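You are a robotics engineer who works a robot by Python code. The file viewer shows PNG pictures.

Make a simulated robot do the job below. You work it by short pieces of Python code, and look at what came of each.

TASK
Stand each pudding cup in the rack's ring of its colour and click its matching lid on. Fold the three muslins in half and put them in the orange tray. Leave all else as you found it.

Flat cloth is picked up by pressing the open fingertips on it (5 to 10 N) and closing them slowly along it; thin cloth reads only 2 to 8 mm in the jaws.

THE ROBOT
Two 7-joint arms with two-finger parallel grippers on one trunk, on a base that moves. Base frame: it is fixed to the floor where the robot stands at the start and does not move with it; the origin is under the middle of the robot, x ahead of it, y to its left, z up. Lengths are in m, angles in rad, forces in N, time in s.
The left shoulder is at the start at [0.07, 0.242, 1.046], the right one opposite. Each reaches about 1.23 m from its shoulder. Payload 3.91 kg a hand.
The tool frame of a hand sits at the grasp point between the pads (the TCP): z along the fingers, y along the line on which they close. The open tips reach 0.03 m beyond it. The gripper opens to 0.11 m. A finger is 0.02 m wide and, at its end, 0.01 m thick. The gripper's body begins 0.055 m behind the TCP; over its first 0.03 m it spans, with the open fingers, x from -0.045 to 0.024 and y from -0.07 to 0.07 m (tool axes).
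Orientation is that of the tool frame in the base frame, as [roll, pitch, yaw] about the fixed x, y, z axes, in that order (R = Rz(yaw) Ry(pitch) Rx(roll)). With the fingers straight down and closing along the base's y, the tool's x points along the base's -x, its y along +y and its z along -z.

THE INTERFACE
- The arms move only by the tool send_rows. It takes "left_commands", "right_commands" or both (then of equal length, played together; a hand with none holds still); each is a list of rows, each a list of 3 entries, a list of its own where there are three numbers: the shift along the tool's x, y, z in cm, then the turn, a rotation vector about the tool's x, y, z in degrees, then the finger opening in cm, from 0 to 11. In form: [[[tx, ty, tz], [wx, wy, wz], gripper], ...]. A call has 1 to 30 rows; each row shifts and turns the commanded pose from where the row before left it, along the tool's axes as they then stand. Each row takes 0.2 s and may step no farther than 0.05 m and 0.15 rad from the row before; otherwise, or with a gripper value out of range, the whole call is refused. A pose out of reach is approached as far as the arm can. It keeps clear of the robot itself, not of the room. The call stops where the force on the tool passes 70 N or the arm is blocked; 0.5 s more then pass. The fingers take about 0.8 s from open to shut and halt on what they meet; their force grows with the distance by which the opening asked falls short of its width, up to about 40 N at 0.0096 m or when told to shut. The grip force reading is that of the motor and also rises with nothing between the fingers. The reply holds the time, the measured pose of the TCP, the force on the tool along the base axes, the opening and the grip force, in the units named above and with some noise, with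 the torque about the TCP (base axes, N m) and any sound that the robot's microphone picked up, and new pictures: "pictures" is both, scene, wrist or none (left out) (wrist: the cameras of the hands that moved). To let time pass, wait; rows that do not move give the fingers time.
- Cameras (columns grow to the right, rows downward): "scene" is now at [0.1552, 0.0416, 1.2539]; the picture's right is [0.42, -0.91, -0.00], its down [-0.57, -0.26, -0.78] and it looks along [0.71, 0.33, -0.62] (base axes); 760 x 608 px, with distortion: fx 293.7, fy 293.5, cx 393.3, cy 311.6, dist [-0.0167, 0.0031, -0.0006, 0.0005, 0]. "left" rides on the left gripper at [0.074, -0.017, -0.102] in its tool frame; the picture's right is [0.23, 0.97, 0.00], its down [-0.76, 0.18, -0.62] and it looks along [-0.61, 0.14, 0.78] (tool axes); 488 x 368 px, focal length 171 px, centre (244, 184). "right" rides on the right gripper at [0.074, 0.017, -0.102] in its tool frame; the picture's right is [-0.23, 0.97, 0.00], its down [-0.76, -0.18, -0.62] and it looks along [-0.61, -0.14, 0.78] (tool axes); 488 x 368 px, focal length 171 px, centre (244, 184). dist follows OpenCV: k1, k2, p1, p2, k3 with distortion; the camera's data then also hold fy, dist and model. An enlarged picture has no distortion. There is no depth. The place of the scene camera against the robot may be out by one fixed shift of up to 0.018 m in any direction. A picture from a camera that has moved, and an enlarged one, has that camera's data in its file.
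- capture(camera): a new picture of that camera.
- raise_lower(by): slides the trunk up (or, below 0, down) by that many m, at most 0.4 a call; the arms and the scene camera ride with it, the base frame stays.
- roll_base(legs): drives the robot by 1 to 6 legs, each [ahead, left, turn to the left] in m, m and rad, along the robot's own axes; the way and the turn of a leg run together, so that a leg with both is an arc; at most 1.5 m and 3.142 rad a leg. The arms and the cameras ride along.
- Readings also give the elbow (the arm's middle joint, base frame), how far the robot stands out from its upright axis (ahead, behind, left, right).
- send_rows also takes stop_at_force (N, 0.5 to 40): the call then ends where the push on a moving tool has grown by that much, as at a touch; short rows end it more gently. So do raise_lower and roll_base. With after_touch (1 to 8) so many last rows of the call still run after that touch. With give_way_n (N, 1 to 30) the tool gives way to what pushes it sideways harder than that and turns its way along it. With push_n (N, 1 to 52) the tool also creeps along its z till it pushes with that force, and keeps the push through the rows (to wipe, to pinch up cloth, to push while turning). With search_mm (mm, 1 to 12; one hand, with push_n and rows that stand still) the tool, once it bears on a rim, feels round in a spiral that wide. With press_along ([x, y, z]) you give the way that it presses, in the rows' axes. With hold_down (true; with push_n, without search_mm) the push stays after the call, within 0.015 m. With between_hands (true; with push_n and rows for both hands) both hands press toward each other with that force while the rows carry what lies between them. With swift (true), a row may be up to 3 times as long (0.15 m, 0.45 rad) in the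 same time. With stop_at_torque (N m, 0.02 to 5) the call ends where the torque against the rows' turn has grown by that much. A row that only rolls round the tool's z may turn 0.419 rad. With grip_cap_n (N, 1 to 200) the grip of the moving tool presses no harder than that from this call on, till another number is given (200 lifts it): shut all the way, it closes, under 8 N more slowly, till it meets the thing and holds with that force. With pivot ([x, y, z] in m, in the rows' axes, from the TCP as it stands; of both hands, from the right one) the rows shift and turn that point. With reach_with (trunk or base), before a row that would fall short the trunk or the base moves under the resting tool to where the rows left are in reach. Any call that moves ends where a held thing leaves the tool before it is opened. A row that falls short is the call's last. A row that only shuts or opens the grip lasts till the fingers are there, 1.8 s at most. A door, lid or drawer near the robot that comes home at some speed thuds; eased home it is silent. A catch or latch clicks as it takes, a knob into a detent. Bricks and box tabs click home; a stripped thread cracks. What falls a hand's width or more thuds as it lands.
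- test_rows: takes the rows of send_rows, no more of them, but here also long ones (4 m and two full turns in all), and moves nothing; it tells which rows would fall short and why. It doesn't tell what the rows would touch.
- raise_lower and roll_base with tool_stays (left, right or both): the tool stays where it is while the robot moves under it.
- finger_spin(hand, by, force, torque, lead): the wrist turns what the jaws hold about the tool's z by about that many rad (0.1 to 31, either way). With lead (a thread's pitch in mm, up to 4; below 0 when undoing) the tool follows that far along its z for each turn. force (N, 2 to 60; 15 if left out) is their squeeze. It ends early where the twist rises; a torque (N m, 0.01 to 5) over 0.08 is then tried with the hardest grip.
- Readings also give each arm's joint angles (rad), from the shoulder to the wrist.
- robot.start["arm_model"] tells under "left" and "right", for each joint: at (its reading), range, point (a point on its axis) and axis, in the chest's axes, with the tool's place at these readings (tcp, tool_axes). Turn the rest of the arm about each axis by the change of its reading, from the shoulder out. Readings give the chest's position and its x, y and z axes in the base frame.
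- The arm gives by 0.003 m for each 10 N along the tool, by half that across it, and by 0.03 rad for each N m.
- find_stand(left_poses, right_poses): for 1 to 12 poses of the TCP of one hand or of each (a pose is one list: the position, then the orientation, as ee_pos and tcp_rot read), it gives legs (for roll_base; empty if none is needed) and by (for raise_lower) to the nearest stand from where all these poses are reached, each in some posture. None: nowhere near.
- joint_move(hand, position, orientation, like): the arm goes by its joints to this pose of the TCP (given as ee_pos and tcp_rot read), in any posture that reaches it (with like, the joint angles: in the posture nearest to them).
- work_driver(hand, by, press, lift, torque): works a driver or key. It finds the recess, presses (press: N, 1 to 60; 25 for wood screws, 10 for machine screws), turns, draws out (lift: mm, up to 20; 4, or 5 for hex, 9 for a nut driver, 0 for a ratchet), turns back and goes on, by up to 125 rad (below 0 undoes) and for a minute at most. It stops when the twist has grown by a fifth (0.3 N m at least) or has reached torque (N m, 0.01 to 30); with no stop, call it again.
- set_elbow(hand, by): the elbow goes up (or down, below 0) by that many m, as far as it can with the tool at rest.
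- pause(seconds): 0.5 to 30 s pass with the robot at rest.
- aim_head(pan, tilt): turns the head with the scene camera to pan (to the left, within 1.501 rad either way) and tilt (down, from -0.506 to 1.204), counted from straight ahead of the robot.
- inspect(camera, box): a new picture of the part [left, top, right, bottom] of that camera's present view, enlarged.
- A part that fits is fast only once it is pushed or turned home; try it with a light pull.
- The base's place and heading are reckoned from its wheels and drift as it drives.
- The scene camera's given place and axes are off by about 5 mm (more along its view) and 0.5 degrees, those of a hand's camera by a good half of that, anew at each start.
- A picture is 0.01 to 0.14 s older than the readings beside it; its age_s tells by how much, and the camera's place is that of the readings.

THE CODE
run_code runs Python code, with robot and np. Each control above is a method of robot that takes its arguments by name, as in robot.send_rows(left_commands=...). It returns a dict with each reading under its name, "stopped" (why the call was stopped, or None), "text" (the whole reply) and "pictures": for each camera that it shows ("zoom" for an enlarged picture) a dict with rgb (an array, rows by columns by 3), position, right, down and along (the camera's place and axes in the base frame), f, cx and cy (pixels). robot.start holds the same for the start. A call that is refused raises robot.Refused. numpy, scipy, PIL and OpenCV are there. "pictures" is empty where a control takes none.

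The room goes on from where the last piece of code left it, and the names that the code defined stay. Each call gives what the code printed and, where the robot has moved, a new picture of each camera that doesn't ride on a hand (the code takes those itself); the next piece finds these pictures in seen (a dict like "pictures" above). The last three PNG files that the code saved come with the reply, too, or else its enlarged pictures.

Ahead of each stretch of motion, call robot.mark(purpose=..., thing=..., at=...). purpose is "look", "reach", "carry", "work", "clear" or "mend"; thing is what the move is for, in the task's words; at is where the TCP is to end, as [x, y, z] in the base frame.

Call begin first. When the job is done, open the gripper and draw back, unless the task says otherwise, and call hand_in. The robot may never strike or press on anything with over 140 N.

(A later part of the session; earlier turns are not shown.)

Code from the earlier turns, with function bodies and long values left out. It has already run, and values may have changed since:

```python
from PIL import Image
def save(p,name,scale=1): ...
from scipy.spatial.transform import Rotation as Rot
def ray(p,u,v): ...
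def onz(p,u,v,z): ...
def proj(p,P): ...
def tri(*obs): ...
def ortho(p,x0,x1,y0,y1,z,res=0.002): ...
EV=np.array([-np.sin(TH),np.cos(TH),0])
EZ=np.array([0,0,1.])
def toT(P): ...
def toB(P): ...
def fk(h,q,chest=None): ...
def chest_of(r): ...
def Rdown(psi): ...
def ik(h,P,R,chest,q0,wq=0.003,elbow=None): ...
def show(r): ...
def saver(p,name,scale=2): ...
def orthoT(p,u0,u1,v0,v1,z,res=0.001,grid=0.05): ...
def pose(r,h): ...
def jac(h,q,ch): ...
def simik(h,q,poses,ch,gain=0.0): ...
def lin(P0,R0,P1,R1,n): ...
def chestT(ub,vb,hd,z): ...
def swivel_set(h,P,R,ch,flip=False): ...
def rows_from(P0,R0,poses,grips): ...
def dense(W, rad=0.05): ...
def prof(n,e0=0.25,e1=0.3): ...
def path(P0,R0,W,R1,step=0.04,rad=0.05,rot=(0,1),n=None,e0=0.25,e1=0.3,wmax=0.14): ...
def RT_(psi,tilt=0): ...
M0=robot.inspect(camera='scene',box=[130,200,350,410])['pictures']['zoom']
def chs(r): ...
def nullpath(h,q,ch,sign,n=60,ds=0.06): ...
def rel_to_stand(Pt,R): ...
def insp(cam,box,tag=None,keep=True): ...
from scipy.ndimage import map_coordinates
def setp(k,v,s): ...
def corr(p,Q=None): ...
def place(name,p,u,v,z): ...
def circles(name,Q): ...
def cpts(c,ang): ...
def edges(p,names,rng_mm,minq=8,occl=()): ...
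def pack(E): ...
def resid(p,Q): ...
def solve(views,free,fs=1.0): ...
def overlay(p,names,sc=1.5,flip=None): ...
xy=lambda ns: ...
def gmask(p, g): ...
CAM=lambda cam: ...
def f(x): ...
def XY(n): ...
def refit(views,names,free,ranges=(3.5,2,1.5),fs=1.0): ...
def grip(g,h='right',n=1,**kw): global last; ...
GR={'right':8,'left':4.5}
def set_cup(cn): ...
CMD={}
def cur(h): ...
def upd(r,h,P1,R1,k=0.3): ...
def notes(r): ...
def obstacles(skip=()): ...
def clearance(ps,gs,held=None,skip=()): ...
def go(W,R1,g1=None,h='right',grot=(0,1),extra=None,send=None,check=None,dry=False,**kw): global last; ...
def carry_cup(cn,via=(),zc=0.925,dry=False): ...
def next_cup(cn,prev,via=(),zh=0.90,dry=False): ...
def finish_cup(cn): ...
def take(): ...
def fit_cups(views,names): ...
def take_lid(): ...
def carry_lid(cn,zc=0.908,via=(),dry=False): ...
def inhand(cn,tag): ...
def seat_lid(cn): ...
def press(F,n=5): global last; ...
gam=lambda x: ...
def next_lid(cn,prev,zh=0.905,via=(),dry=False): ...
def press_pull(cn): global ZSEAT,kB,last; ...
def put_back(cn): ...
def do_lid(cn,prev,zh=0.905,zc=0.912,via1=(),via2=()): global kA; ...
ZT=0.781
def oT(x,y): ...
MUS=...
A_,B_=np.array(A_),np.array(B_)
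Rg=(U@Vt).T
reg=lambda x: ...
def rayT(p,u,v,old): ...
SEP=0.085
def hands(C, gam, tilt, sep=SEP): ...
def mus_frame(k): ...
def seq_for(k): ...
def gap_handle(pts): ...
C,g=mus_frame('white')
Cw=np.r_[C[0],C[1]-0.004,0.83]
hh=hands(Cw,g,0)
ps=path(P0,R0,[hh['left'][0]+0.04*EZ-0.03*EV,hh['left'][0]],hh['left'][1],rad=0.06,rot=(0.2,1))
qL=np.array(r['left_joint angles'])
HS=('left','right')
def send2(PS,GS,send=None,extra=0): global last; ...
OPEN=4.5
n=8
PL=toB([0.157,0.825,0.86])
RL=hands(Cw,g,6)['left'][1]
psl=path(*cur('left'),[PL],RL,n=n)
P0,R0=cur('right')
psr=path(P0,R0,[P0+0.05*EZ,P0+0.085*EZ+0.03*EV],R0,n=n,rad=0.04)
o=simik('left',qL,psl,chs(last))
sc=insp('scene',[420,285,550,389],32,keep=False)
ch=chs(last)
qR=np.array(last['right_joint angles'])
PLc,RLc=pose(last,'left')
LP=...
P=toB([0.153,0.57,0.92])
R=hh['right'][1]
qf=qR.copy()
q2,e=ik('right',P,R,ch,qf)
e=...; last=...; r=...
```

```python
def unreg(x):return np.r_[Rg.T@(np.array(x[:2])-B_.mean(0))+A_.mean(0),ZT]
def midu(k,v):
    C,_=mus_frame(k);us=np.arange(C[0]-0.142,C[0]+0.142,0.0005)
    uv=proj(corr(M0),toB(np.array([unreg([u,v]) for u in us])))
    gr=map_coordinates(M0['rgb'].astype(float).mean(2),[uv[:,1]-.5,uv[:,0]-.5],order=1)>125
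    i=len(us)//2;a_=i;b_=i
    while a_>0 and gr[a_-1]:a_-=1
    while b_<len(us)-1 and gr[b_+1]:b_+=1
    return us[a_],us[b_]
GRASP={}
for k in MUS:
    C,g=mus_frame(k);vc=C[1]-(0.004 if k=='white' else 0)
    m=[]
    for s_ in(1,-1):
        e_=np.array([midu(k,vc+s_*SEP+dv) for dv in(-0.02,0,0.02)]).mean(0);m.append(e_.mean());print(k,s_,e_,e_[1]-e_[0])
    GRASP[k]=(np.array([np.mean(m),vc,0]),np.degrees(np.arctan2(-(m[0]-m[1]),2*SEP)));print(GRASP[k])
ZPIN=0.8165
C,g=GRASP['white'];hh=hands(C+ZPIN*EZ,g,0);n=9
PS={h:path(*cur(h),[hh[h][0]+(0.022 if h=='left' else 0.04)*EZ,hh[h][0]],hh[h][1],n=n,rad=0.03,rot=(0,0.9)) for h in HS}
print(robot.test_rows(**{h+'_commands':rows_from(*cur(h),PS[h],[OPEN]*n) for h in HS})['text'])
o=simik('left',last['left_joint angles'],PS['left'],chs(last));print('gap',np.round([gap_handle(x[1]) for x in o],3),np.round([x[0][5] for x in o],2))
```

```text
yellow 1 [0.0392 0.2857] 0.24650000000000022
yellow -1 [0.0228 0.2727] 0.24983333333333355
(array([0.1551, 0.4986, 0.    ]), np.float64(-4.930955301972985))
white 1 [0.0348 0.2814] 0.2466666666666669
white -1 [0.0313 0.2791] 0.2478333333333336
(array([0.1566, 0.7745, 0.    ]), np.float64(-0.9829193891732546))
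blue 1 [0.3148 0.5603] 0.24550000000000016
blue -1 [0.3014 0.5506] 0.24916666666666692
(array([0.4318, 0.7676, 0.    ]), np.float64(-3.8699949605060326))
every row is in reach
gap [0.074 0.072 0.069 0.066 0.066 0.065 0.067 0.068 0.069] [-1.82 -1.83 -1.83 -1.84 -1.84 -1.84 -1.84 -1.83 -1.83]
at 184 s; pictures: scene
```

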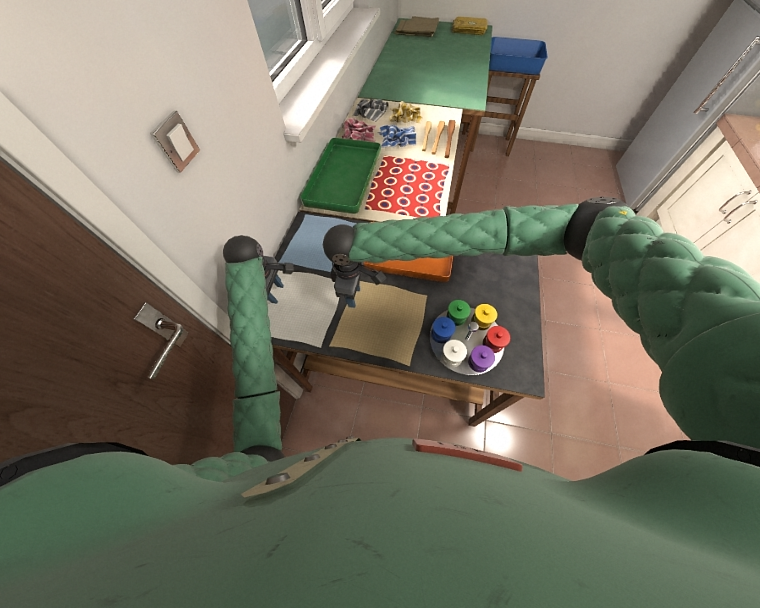

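```python
robot.mark(purpose='reach',thing='the white muslin',at=list(hh['right'][0]))
r=send2(PS,{h:[OPEN]*n for h in HS})
def look(box=(200,215,400,375)):
    global WL,WR,SZ
    WL=robot.inspect(camera='left',box=[100,10,388,227])['pictures']['zoom'];WR=robot.inspect(camera='right',box=[100,10,388,227])['pictures']['zoom']
    Image.fromarray(np.hstack([WL['rgb'][::-1,::-1],WR['rgb'][::-1,::-1]]).astype(np.uint8)).resize((1464,552),Image.LANCZOS).save('w.png')
    SZ=insp('scene',box,40,keep=False);save(SZ,'s.png',1.3)
look()
```

```text
t=186.7 n=9  []
   left [0.159  0.8578 0.8179] err [ 1.5 -1.2  1.4] F [-0.4, -0.2, 0.1] w 0.045 0.0 elbow [-0.308  0.681  0.916] q6 -1.834
   right [0.1556 0.6898 0.8169] err [0.3 0.5 0.4] F [0.0, 0.0, 0.1] w 0.0445 0.1 elbow [0.15  0.206 1.153] q6 -1.323
at 187 s; pictures: scene, w.png, s.png
```

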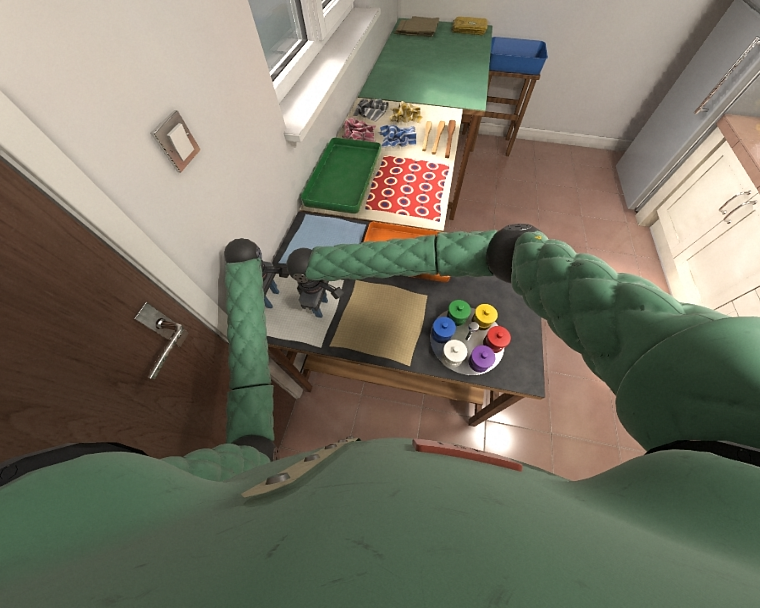

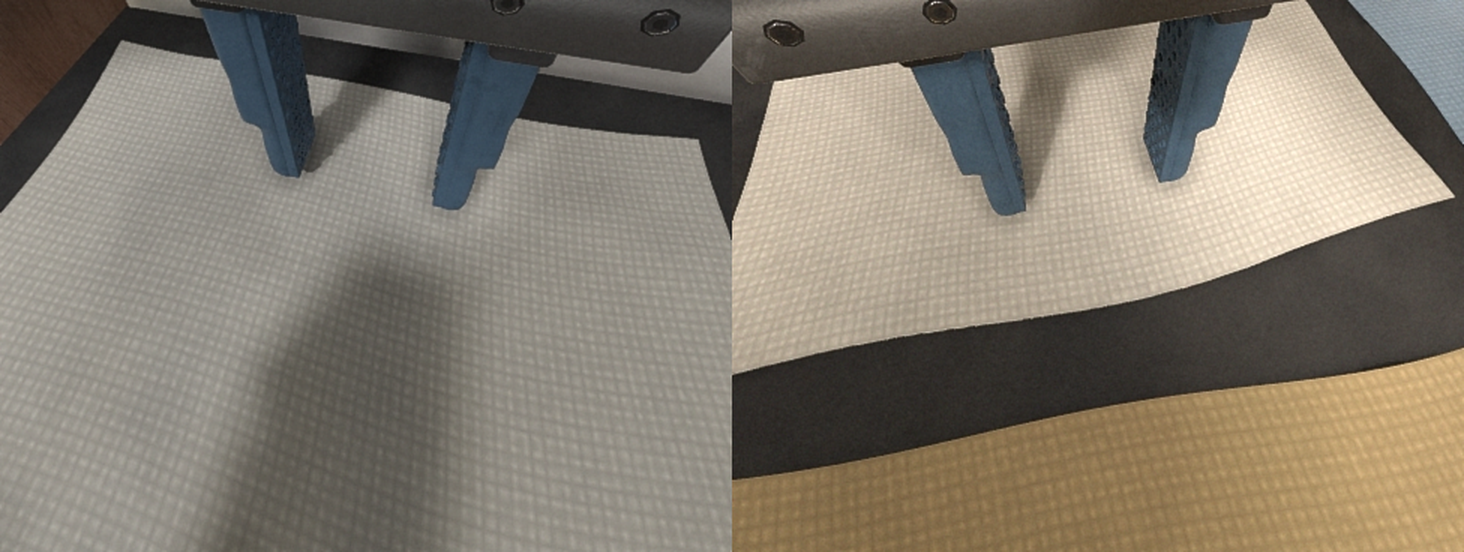

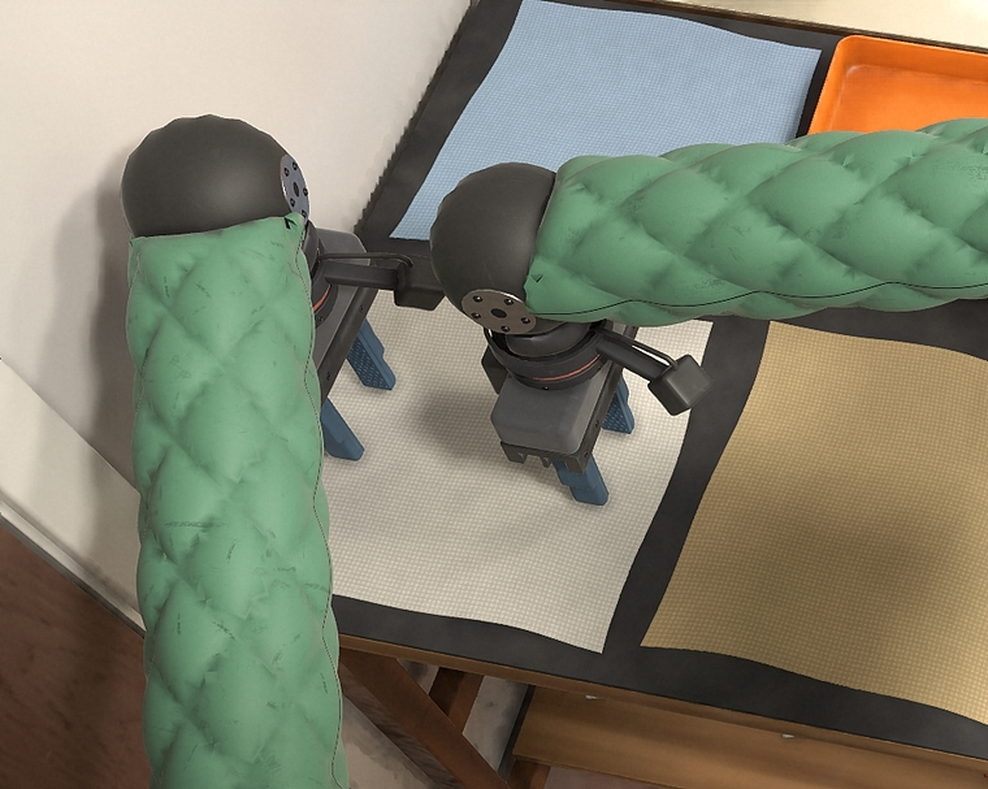

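```python
def rep(r):
    print(f"t={r['clock']}",r['stopped'] or '',[x for x in notes(r) if x!=r['stopped']])
    for h in HS:print('  ',h,toT(r[h+'_ee_pos']),'F',r[h+'_ft_force'],'w',r[h+'_grip_width'],r[h+'_gripper_force'])
def pinch(F=7):
    global last
    gs=[OPEN]*5+list(np.linspace(OPEN,0,11)[1:])+[0,0]
    rows=[[[0,0,0],[0,0,0],round(float(g_),2)] for g_ in gs]
    r=robot.send_rows(left_commands=rows,right_commands=rows,push_n=F,grip_cap_n=200);last=r;rep(r)
    for h in HS:
        GR[h]=0;P,R=pose(r,h);CMD[h]=(P-EZ*0.00033*max(0,r[h+'_ft_force'][2]),cur(h)[1])
robot.mark(purpose='work',thing='the white muslin',at=list(hh['right'][0]-0.005*EZ))
pinch();look()
```

```text
t=195.8  []
   left [0.1584 0.8573 0.8112] F [-1.4, 0.0, 6.8] w 0.0018 40.1
   right [0.1559 0.6902 0.811 ] F [0.4, -0.5, 6.5] w 0.0018 40.2
at 196 s; pictures: scene, w.png, s.png
```

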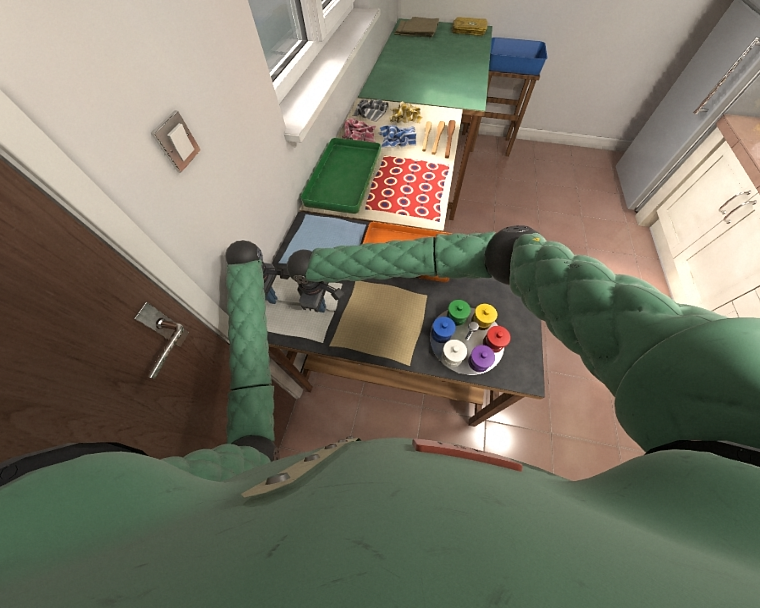

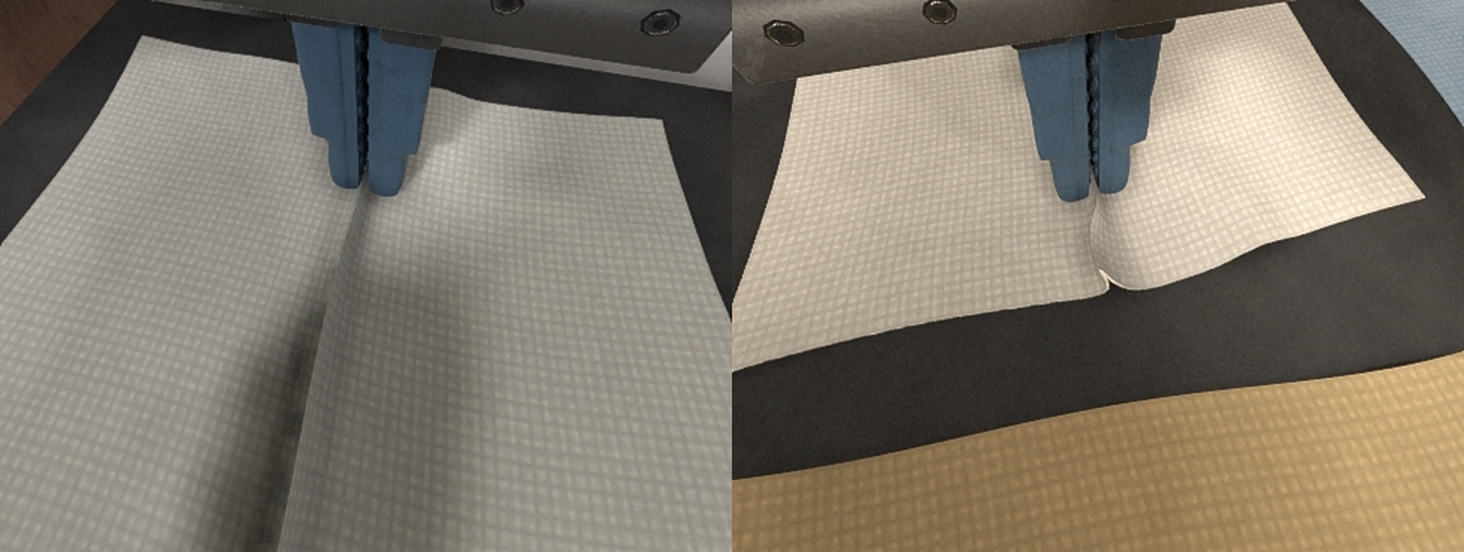

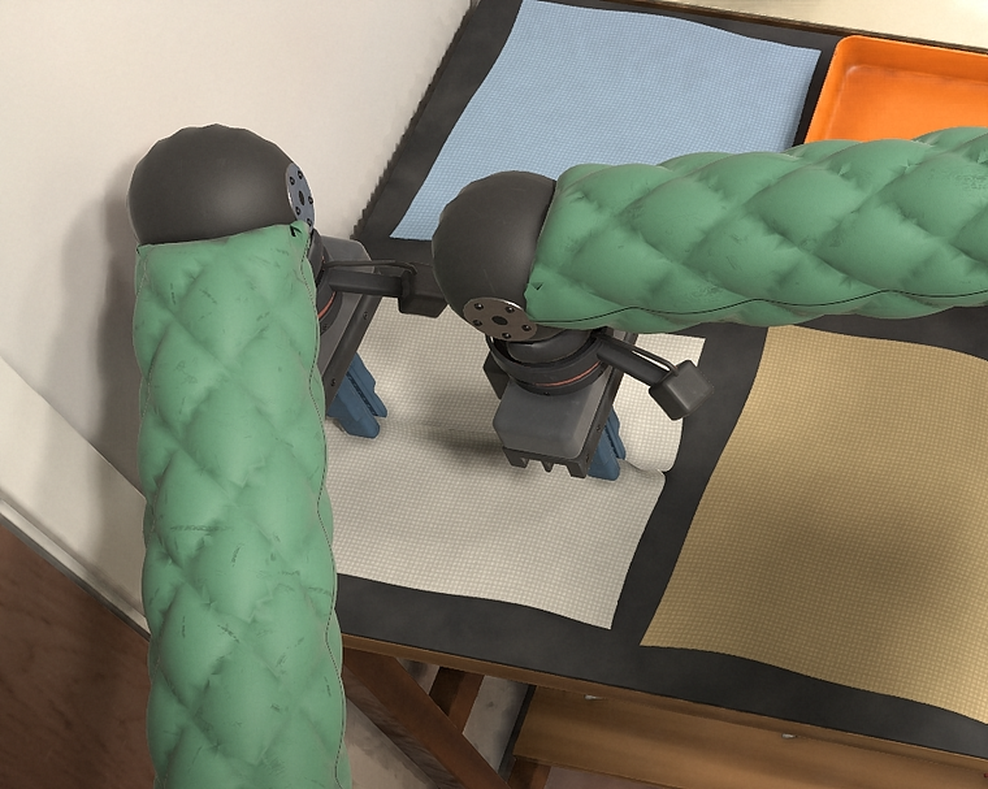

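```python
FR={'C':np.r_[C[:2],0.809],'g':g,'t':0}
def path2(W,g1,t1,step=0.025,rad=0.05,rot=(0,1),n=None,sep=SEP,e0=0.25,e1=0.3,blend=0.4):
    pts,L=dense([FR['C']]+[np.array(w,float) for w in W],rad)
    for m in([n] if n else range(2,31)):
        s=prof(m,e0,e1)
        if np.diff(np.r_[0,s]).max()*L[-1]<=step:break
    h0=hands(FR['C'],FR['g'],FR['t'],FR.get('sep',SEP));off={h:cur(h)[0]-h0[h][0] for h in HS}
    PS={h:[] for h in HS}
    for x in s:
        a_=np.clip((x-rot[0])/(rot[1]-rot[0]),0,1);Cc=np.array([np.interp(x*L[-1],L,pts[:,k]) for k in range(3)])
        hh_=hands(Cc,FR['g']+(g1-FR['g'])*a_,FR['t']+(t1-FR['t'])*a_,FR.get('sep',SEP)+(sep-FR.get('sep',SEP))*x)
        for h in HS:PS[h].append((hh_[h][0]+off[h]*max(0,1-x/blend),hh_[h][1]))
    return PS
def move2(W,g1,t1,grip1=None,grot=(0,1),send=None,extra=0,sep=SEP,**kw):
    PS=path2(W,g1,t1,sep=sep,**kw);n=len(PS['left'])
    o=simik('left',last['left_joint angles'],PS['left'],chs(last));gp=min(gap_handle(x[1]) for x in o);q6=min(x[0][5] for x in o);wv=max(toT(x[1][5])[1] for x in o)
    print('sim: handle gap %.3f q6 %.2f wrist v %.3f'%(gp,q6,wv),'elbow y_rel %.3f'%min(((x[1][3]-chs(last)[0])@chs(last)[1])[1] for x in o));assert gp>0.025 and q6>-1.97 and wv<0.868
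    s=np.clip((np.arange(1,n+1)/n-grot[0])/(grot[1]-grot[0]),0,1)
    GS={h:GR[h]+((GR[h] if grip1 is None else grip1)-GR[h])*s for h in HS}
    t=robot.test_rows(**{h+'_commands':rows_from(*cur(h),PS[h],GS[h]) for h in HS})['text'];assert 'every row' in t,t
    r=send2(PS,GS,send,extra);FR.update(C=np.array(W[-1],float),g=g1,t=t1,sep=sep);return r
robot.mark(purpose='work',thing='the white muslin',at=list(hands([0.19,0.73,0.96],g,18)['right'][0]))
move2([[C[0],C[1]-0.012,0.89],[0.19,0.73,0.96]],g,18,step=0.018,rot=(0.03,1))
look((215,190,415,350))
```

```text
sim: handle gap 0.058 q6 -1.84 wrist v 0.857 elbow y_rel 0.266
t=198.7 n=12  []
   left [0.1923 0.8146 0.9601] err [1.  0.  0.1] F [0.8, -4.1, -0.2] w 0.0016 40.0 elbow [-0.287  0.648  0.916] q6 -1.827
   right [0.1885 0.6445 0.9599] err [ 0.2 -0.5 -0.1] F [-1.6, 4.3, 0.4] w 0.0016 40.3 elbow [0.201 0.156 1.238] q6 -1.494
at 199 s; pictures: scene, w.png, s.png
```

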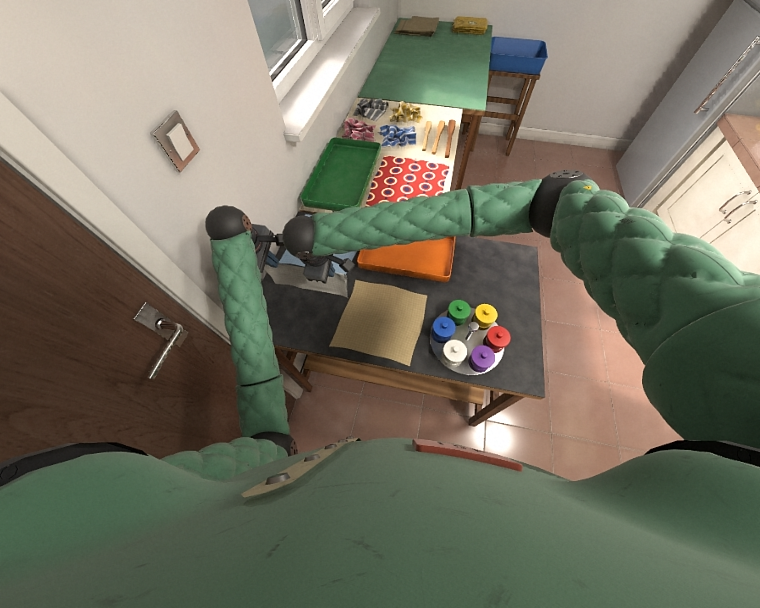

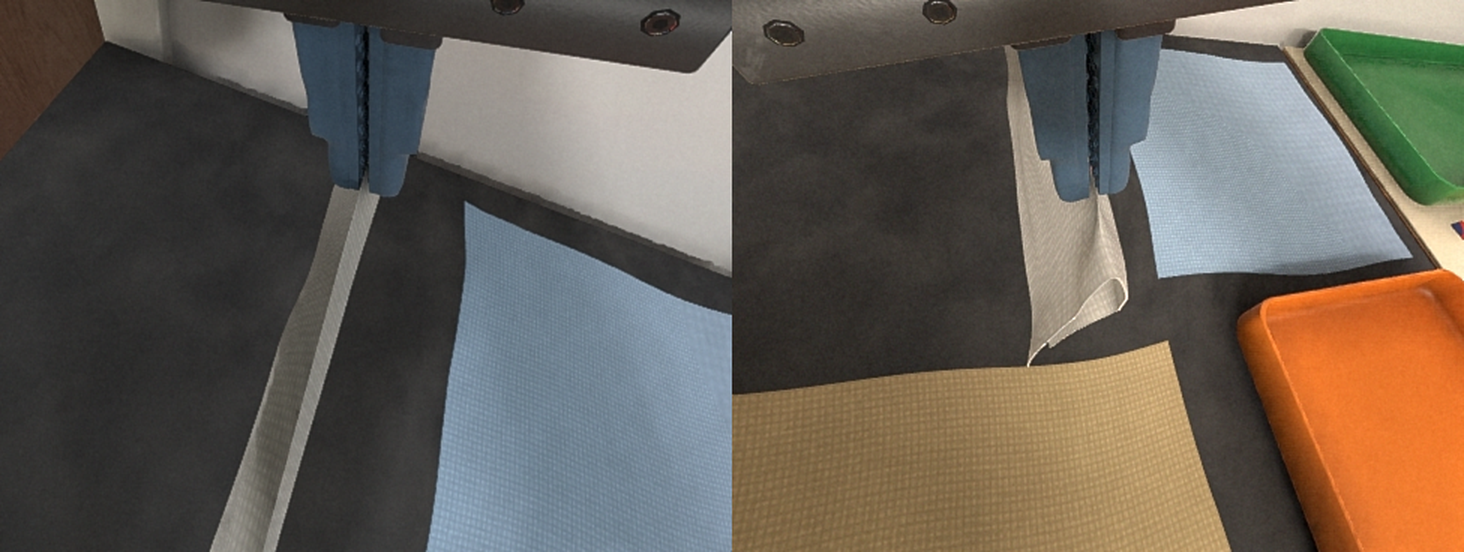

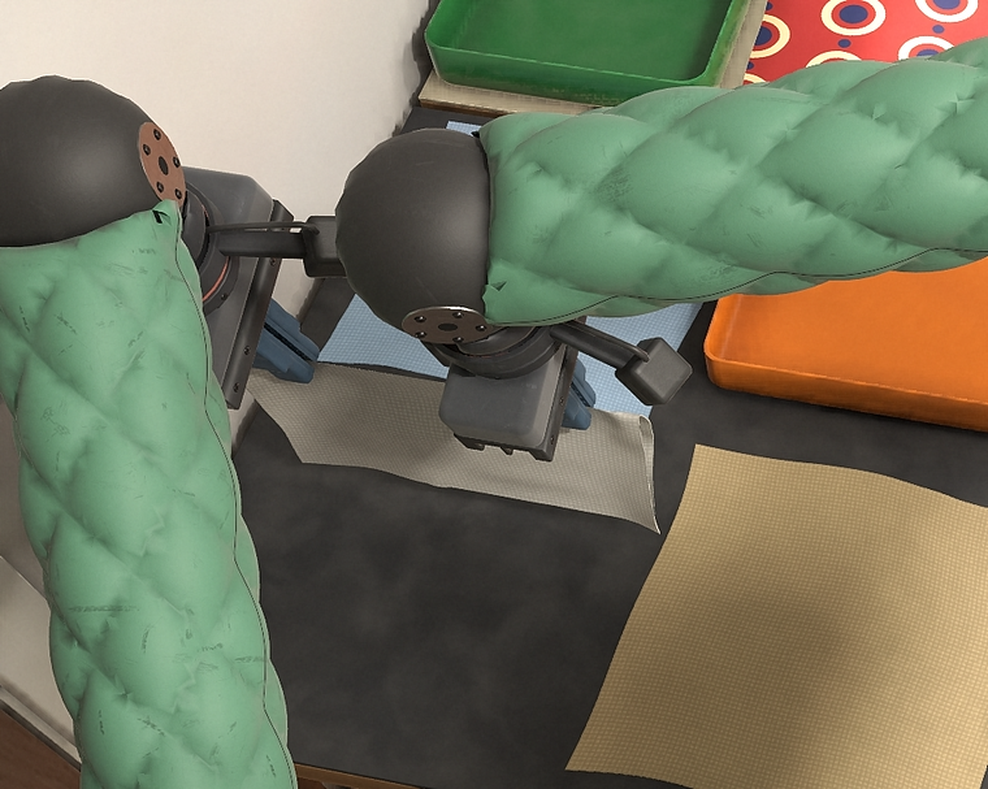

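```python
WR['cam']='right'
def wpx(x,y,right=True):return (488-(x-(732 if right else 0))/1.5,368-y/1.5)
X,e_=tri((corr(SZ),659/1.3,532/1.3),(corr(WR),*wpx(1029,366)));P,R=pose(last,'right');print('hem corner',toT(X),e_,'tip',toT(P+0.03*R[:,2]))
TV=0.457;TG=-1.3
robot.mark(purpose='carry',thing='the white muslin',at=list(hands([0.372,TV,0.823],TG,25)['right'][0]))
move2([[0.42,0.52,0.97],[0.50,TV,0.955]],TG,20,step=0.028,rad=0.08,sep=0.0833,e1=0.4)
look((325,160,505,304))
```

```text
hem corner [0.193  0.6093 0.8146] [0.001, 0.001] tip [0.1976 0.6445 0.9313]
sim: handle gap 0.085 q6 -1.82 wrist v 0.812 elbow y_rel 0.110
t=203.8 n=21  []
   left [0.5031 0.5387 0.9533] err [ 1.7 -1.  -1.7] F [-0.3, -1.4, 0.1] w 0.0016 40.1 elbow [-0.058  0.55   1.018] q6 -1.543
   right [0.498  0.37   0.9534] err [ 1.4 -3.5 -1.6] F [-0.6, 1.9, 0.2] w 0.0016 39.7 elbow [ 0.194 -0.044  1.301] q6 -1.145
at 204 s; pictures: scene, w.png, s.png
```

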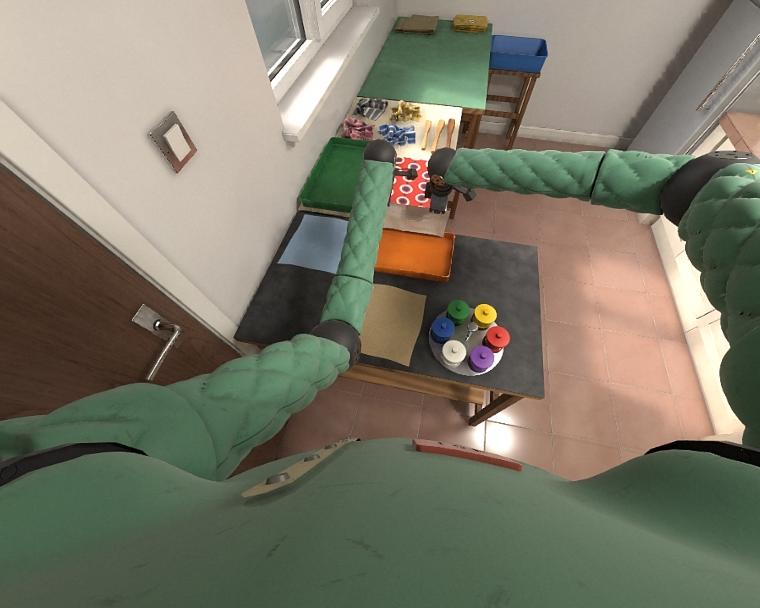

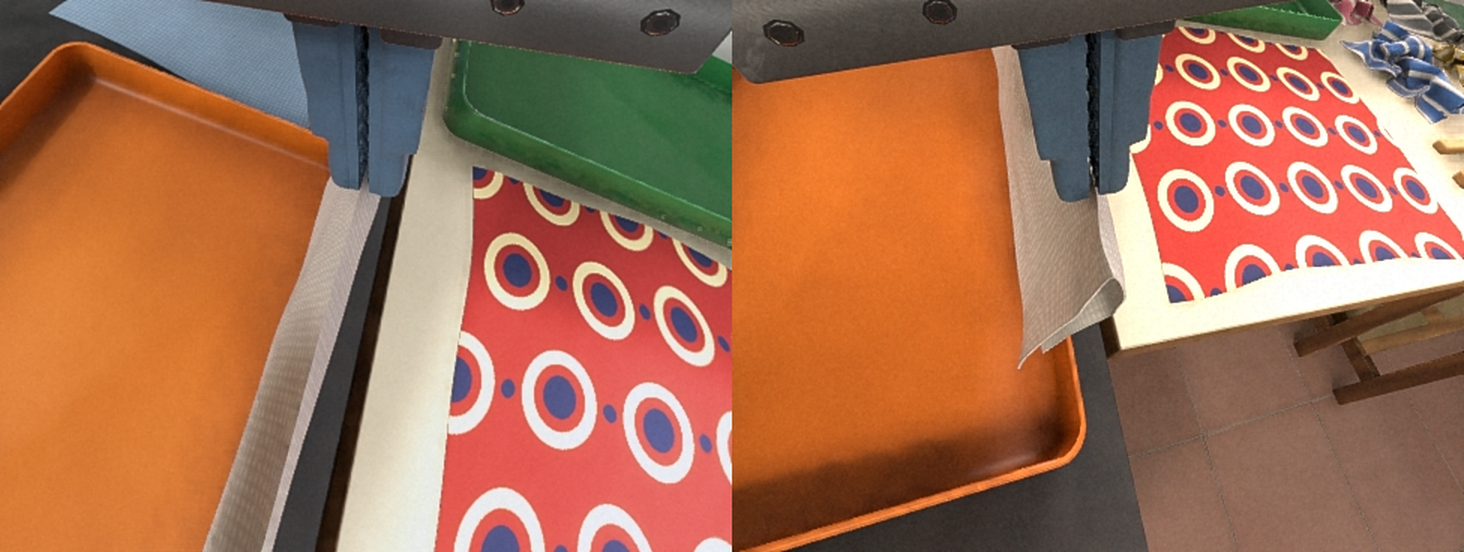

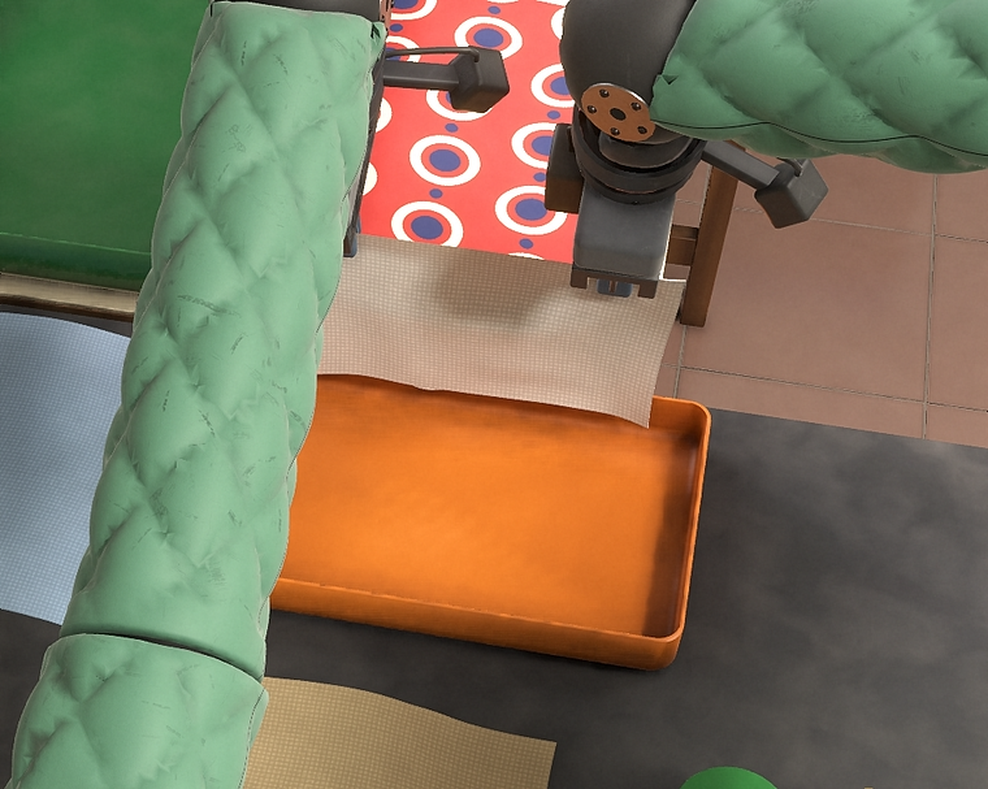

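```python
def settle_cmd(k=0.3):
    hh_=hands(FR['C'],FR['g'],FR['t'],FR['sep'])
    for h in HS:
        P,R=pose(last,h);CMD[h]=(hh_[h][0]+k*(P-hh_[h][0]),Rot.from_rotvec(k*Rot.from_matrix(R@hh_[h][1].T).as_rotvec()).as_matrix()@hh_[h][1])
settle_cmd()
move2([[0.492,TV,0.927],[0.42,TV,0.878],[0.372,TV,0.824]],TG,25,step=0.014,rad=0.04,sep=0.083)
look((325,180,505,324))
```

```text
sim: handle gap 0.245 q6 -1.53 wrist v 0.542 elbow y_rel 0.130
t=209.1 n=18  []
   left [0.3736 0.5416 0.8229] err [-0.9  1.4 -1.1] F [-0.5, -0.2, -0.1] w 0.0016 40.1 elbow [-0.21   0.573  0.935] q6 -1.337
   right [0.3697 0.3738 0.8239] err [-0.3 -0.4 -0.1] F [-0.1, 0.5, 0.5] w 0.0016 40.0 elbow [ 0.158 -0.057  1.224] q6 -1.108
at 209 s; pictures: scene, w.png, s.png
```

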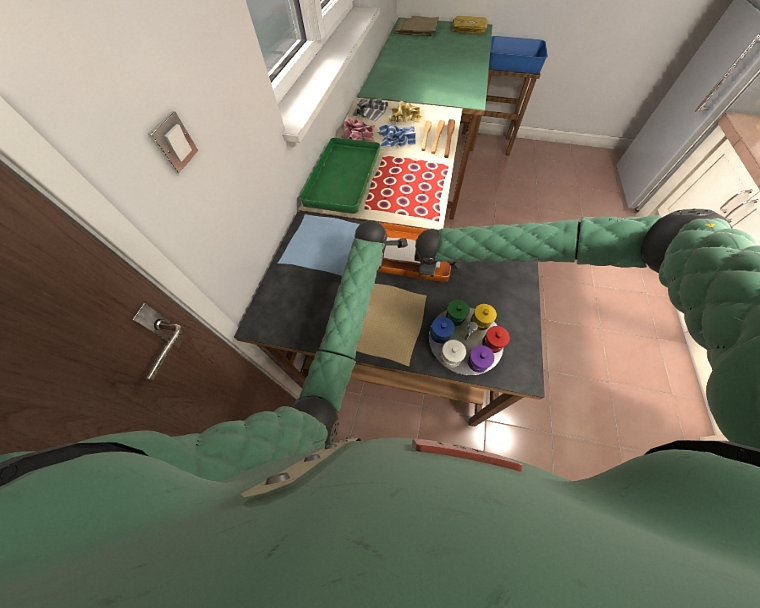

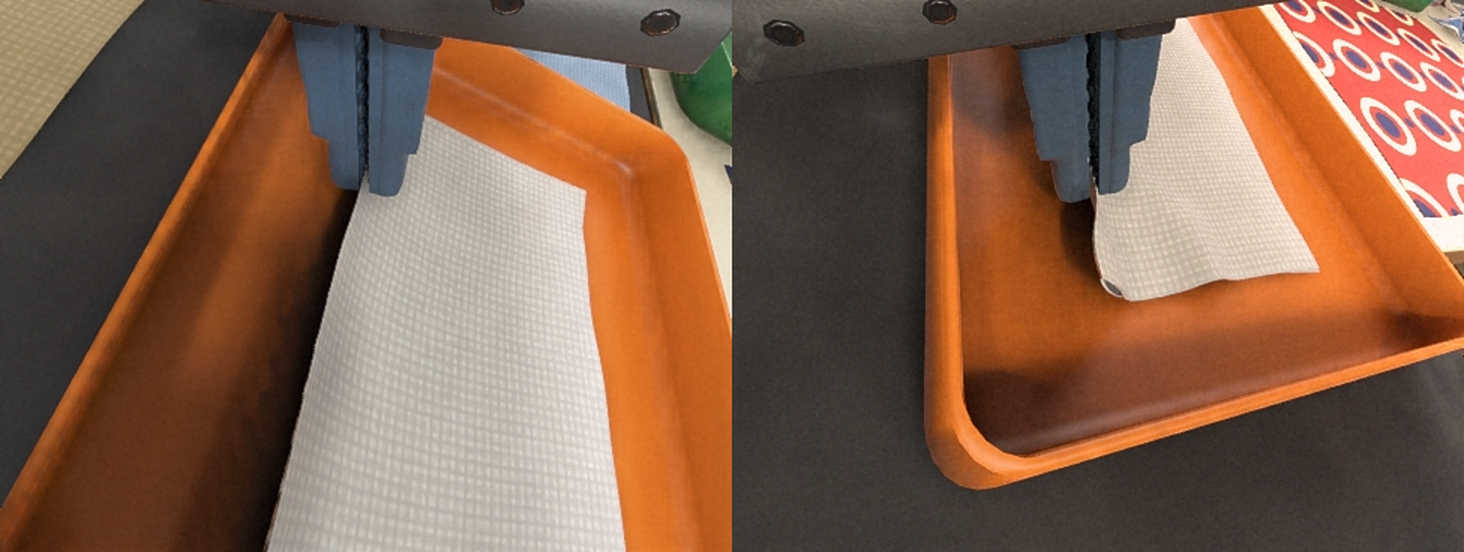

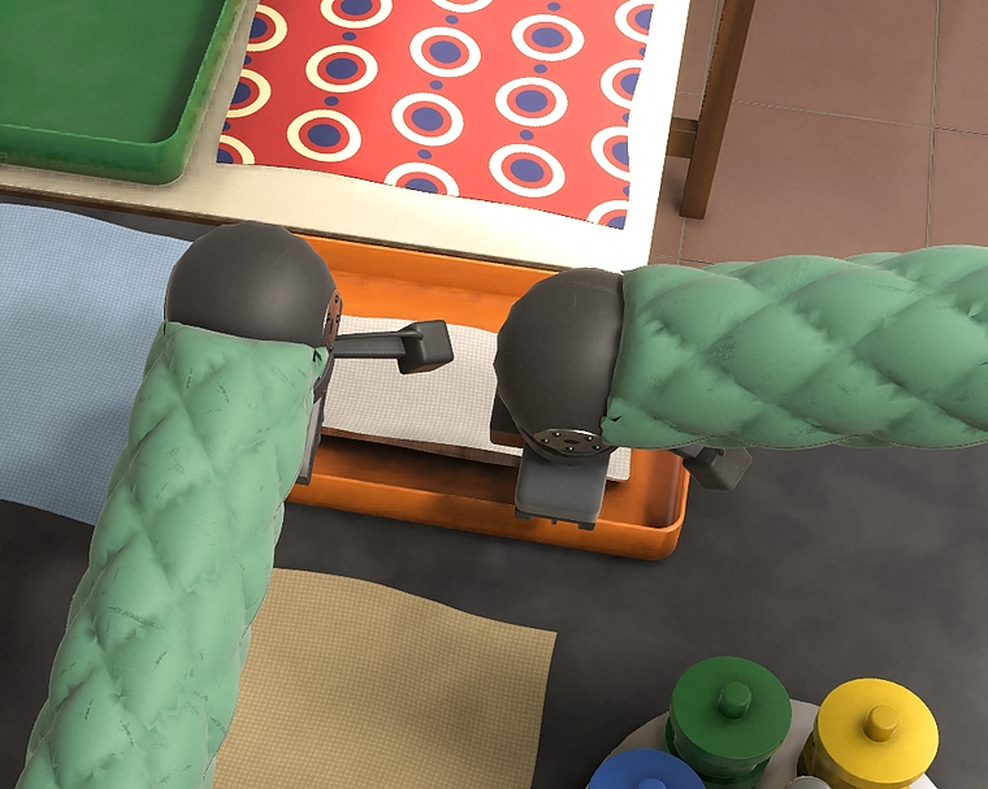

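```python
def open2(g_=1.8):
    global last
    rows=[[[0,0,0],[0,0,0],g_]]
    r=robot.send_rows(left_commands=rows,right_commands=rows);last=r;rep(r)
    for h in HS:GR[h]=g_
robot.mark(purpose='clear',thing='the white muslin',at=list(hands([0.345,TV,0.875],TG,22)['right'][0]))
open2()
move2([[0.358,TV,0.845],[0.345,TV,0.875]],TG,22,step=0.018,sep=0.084)
look((325,180,505,324))
```

```text
t=209.6  []
   left [0.3737 0.5419 0.8223] F [-0.8, 0.1, 0.0] w 0.0176 0.2
   right [0.3698 0.3735 0.8238] F [-0.1, 0.3, 0.5] w 0.0176 0.0
sim: handle gap 0.230 q6 -1.50 wrist v 0.542 elbow y_rel 0.177
t=211.0 n=5  []
   left [0.3467 0.5415 0.8741] err [-0.4  0.4 -0.9] F [-1.0, 0.0, -0.3] w 0.0176 0.1 elbow [-0.218  0.568  0.933] q6 -1.501
   right [0.3428 0.3723 0.8745] err [-0.  -0.8 -0.5] F [0.1, 0.2, 0.2] w 0.0176 0.0 elbow [ 0.162 -0.077  1.249] q6 -1.192
at 211 s; pictures: scene, w.png, s.png
```

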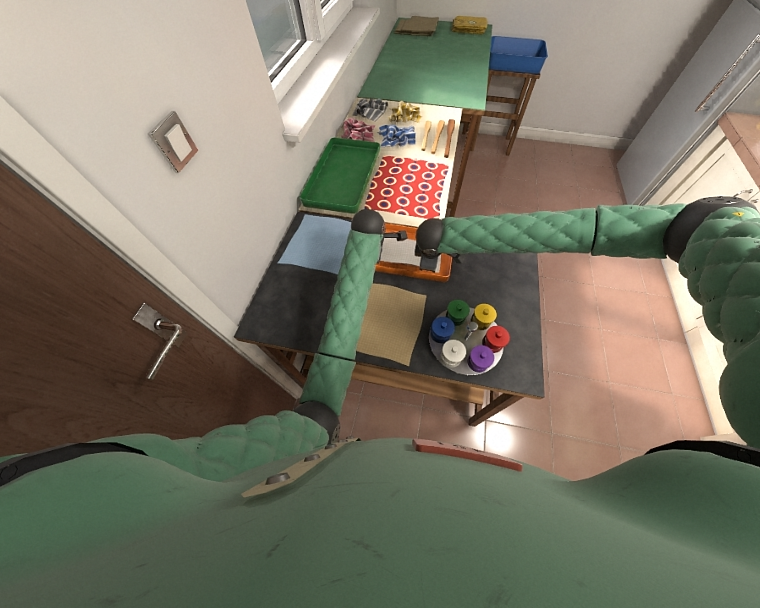

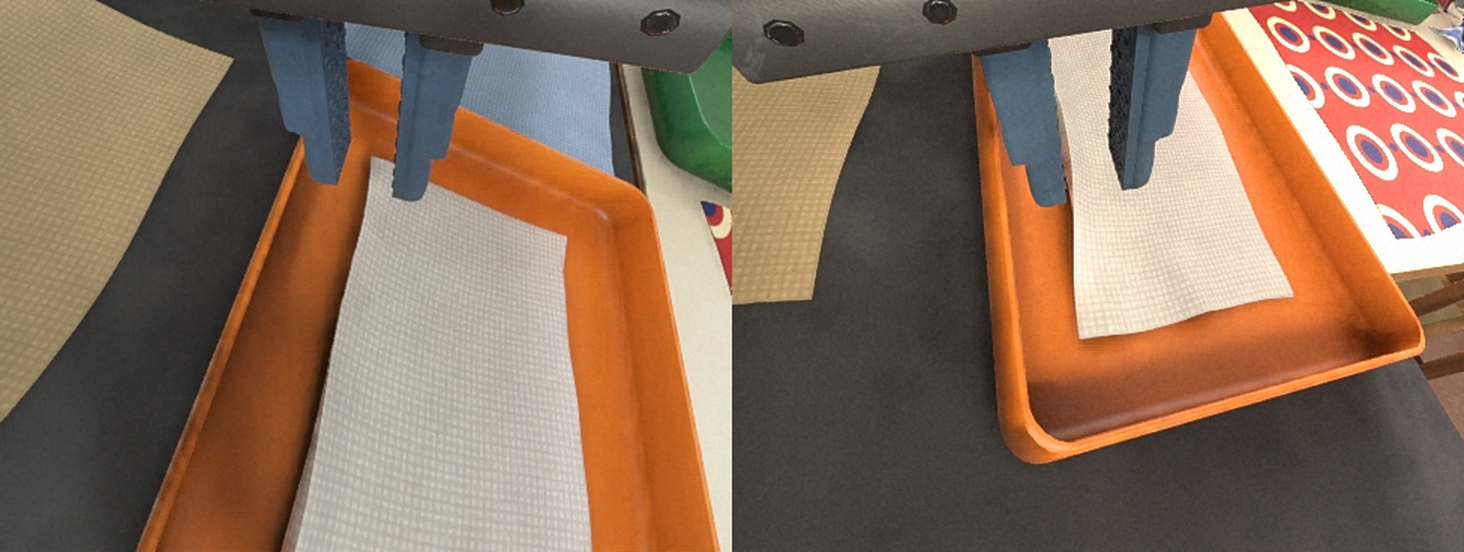

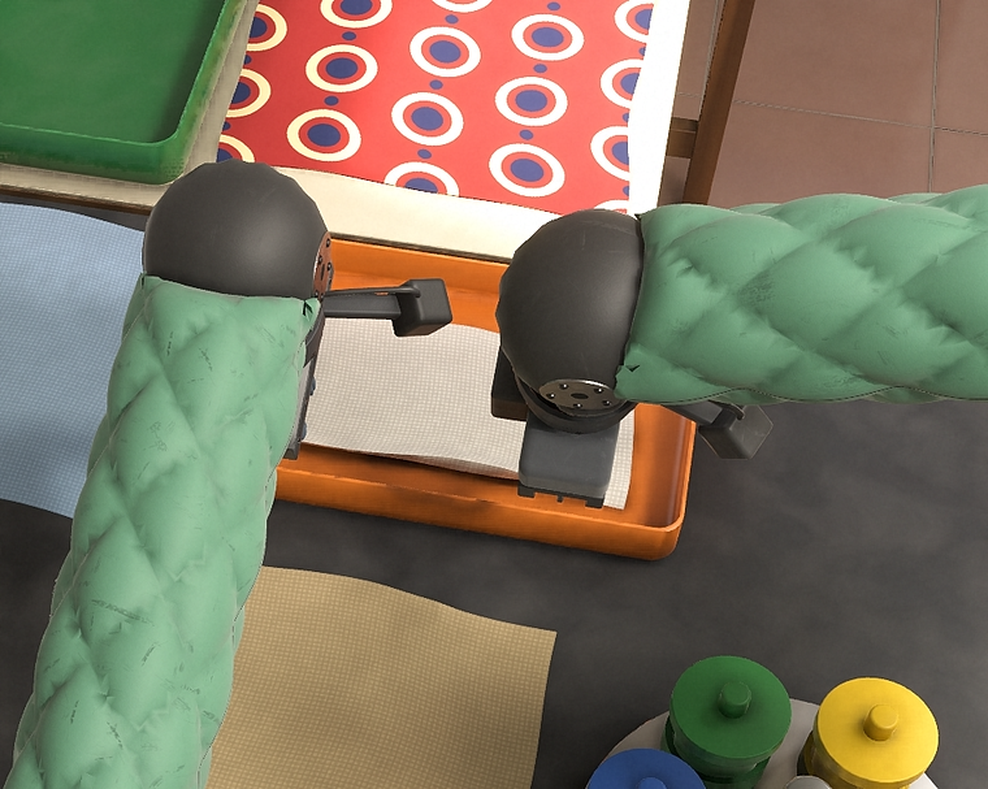

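```python
C,g=GRASP['yellow']
robot.mark(purpose='reach',thing='the yellow muslin',at=list(hands(C+ZPIN*EZ,g,0)['right'][0]))
move2([[C[0]+0.015,C[1],0.865],[C[0],C[1],ZPIN]],g,0,grip1=OPEN,grot=(0,0.6),step=0.03,rad=0.05,rot=(0,0.95),e1=0.4)
look((325,195,505,339))
Image.fromarray(orthoT(corr(SZ),0.28,0.6,0.25,0.7,0.787,res=0.0005)).save('o1.png')
```

```text
sim: handle gap 0.234 q6 -1.86 wrist v 0.583 elbow y_rel 0.176
t=213.5 n=11  []
   left [0.1623 0.5848 0.8159] err [-0.7  1.4 -0.6] F [-0.4, 0.0, 0.1] w 0.0457 0.0 elbow [-0.335  0.601  0.908] q6 -1.841
   right [0.1473 0.4134 0.8168] err [-0.2 -0.7  0.3] F [0.1, 0.2, 0.4] w 0.0461 0.1 elbow [ 0.137 -0.056  1.183] q6 -1.265
at 214 s; pictures: scene, w.png, s.png, o1.png
```

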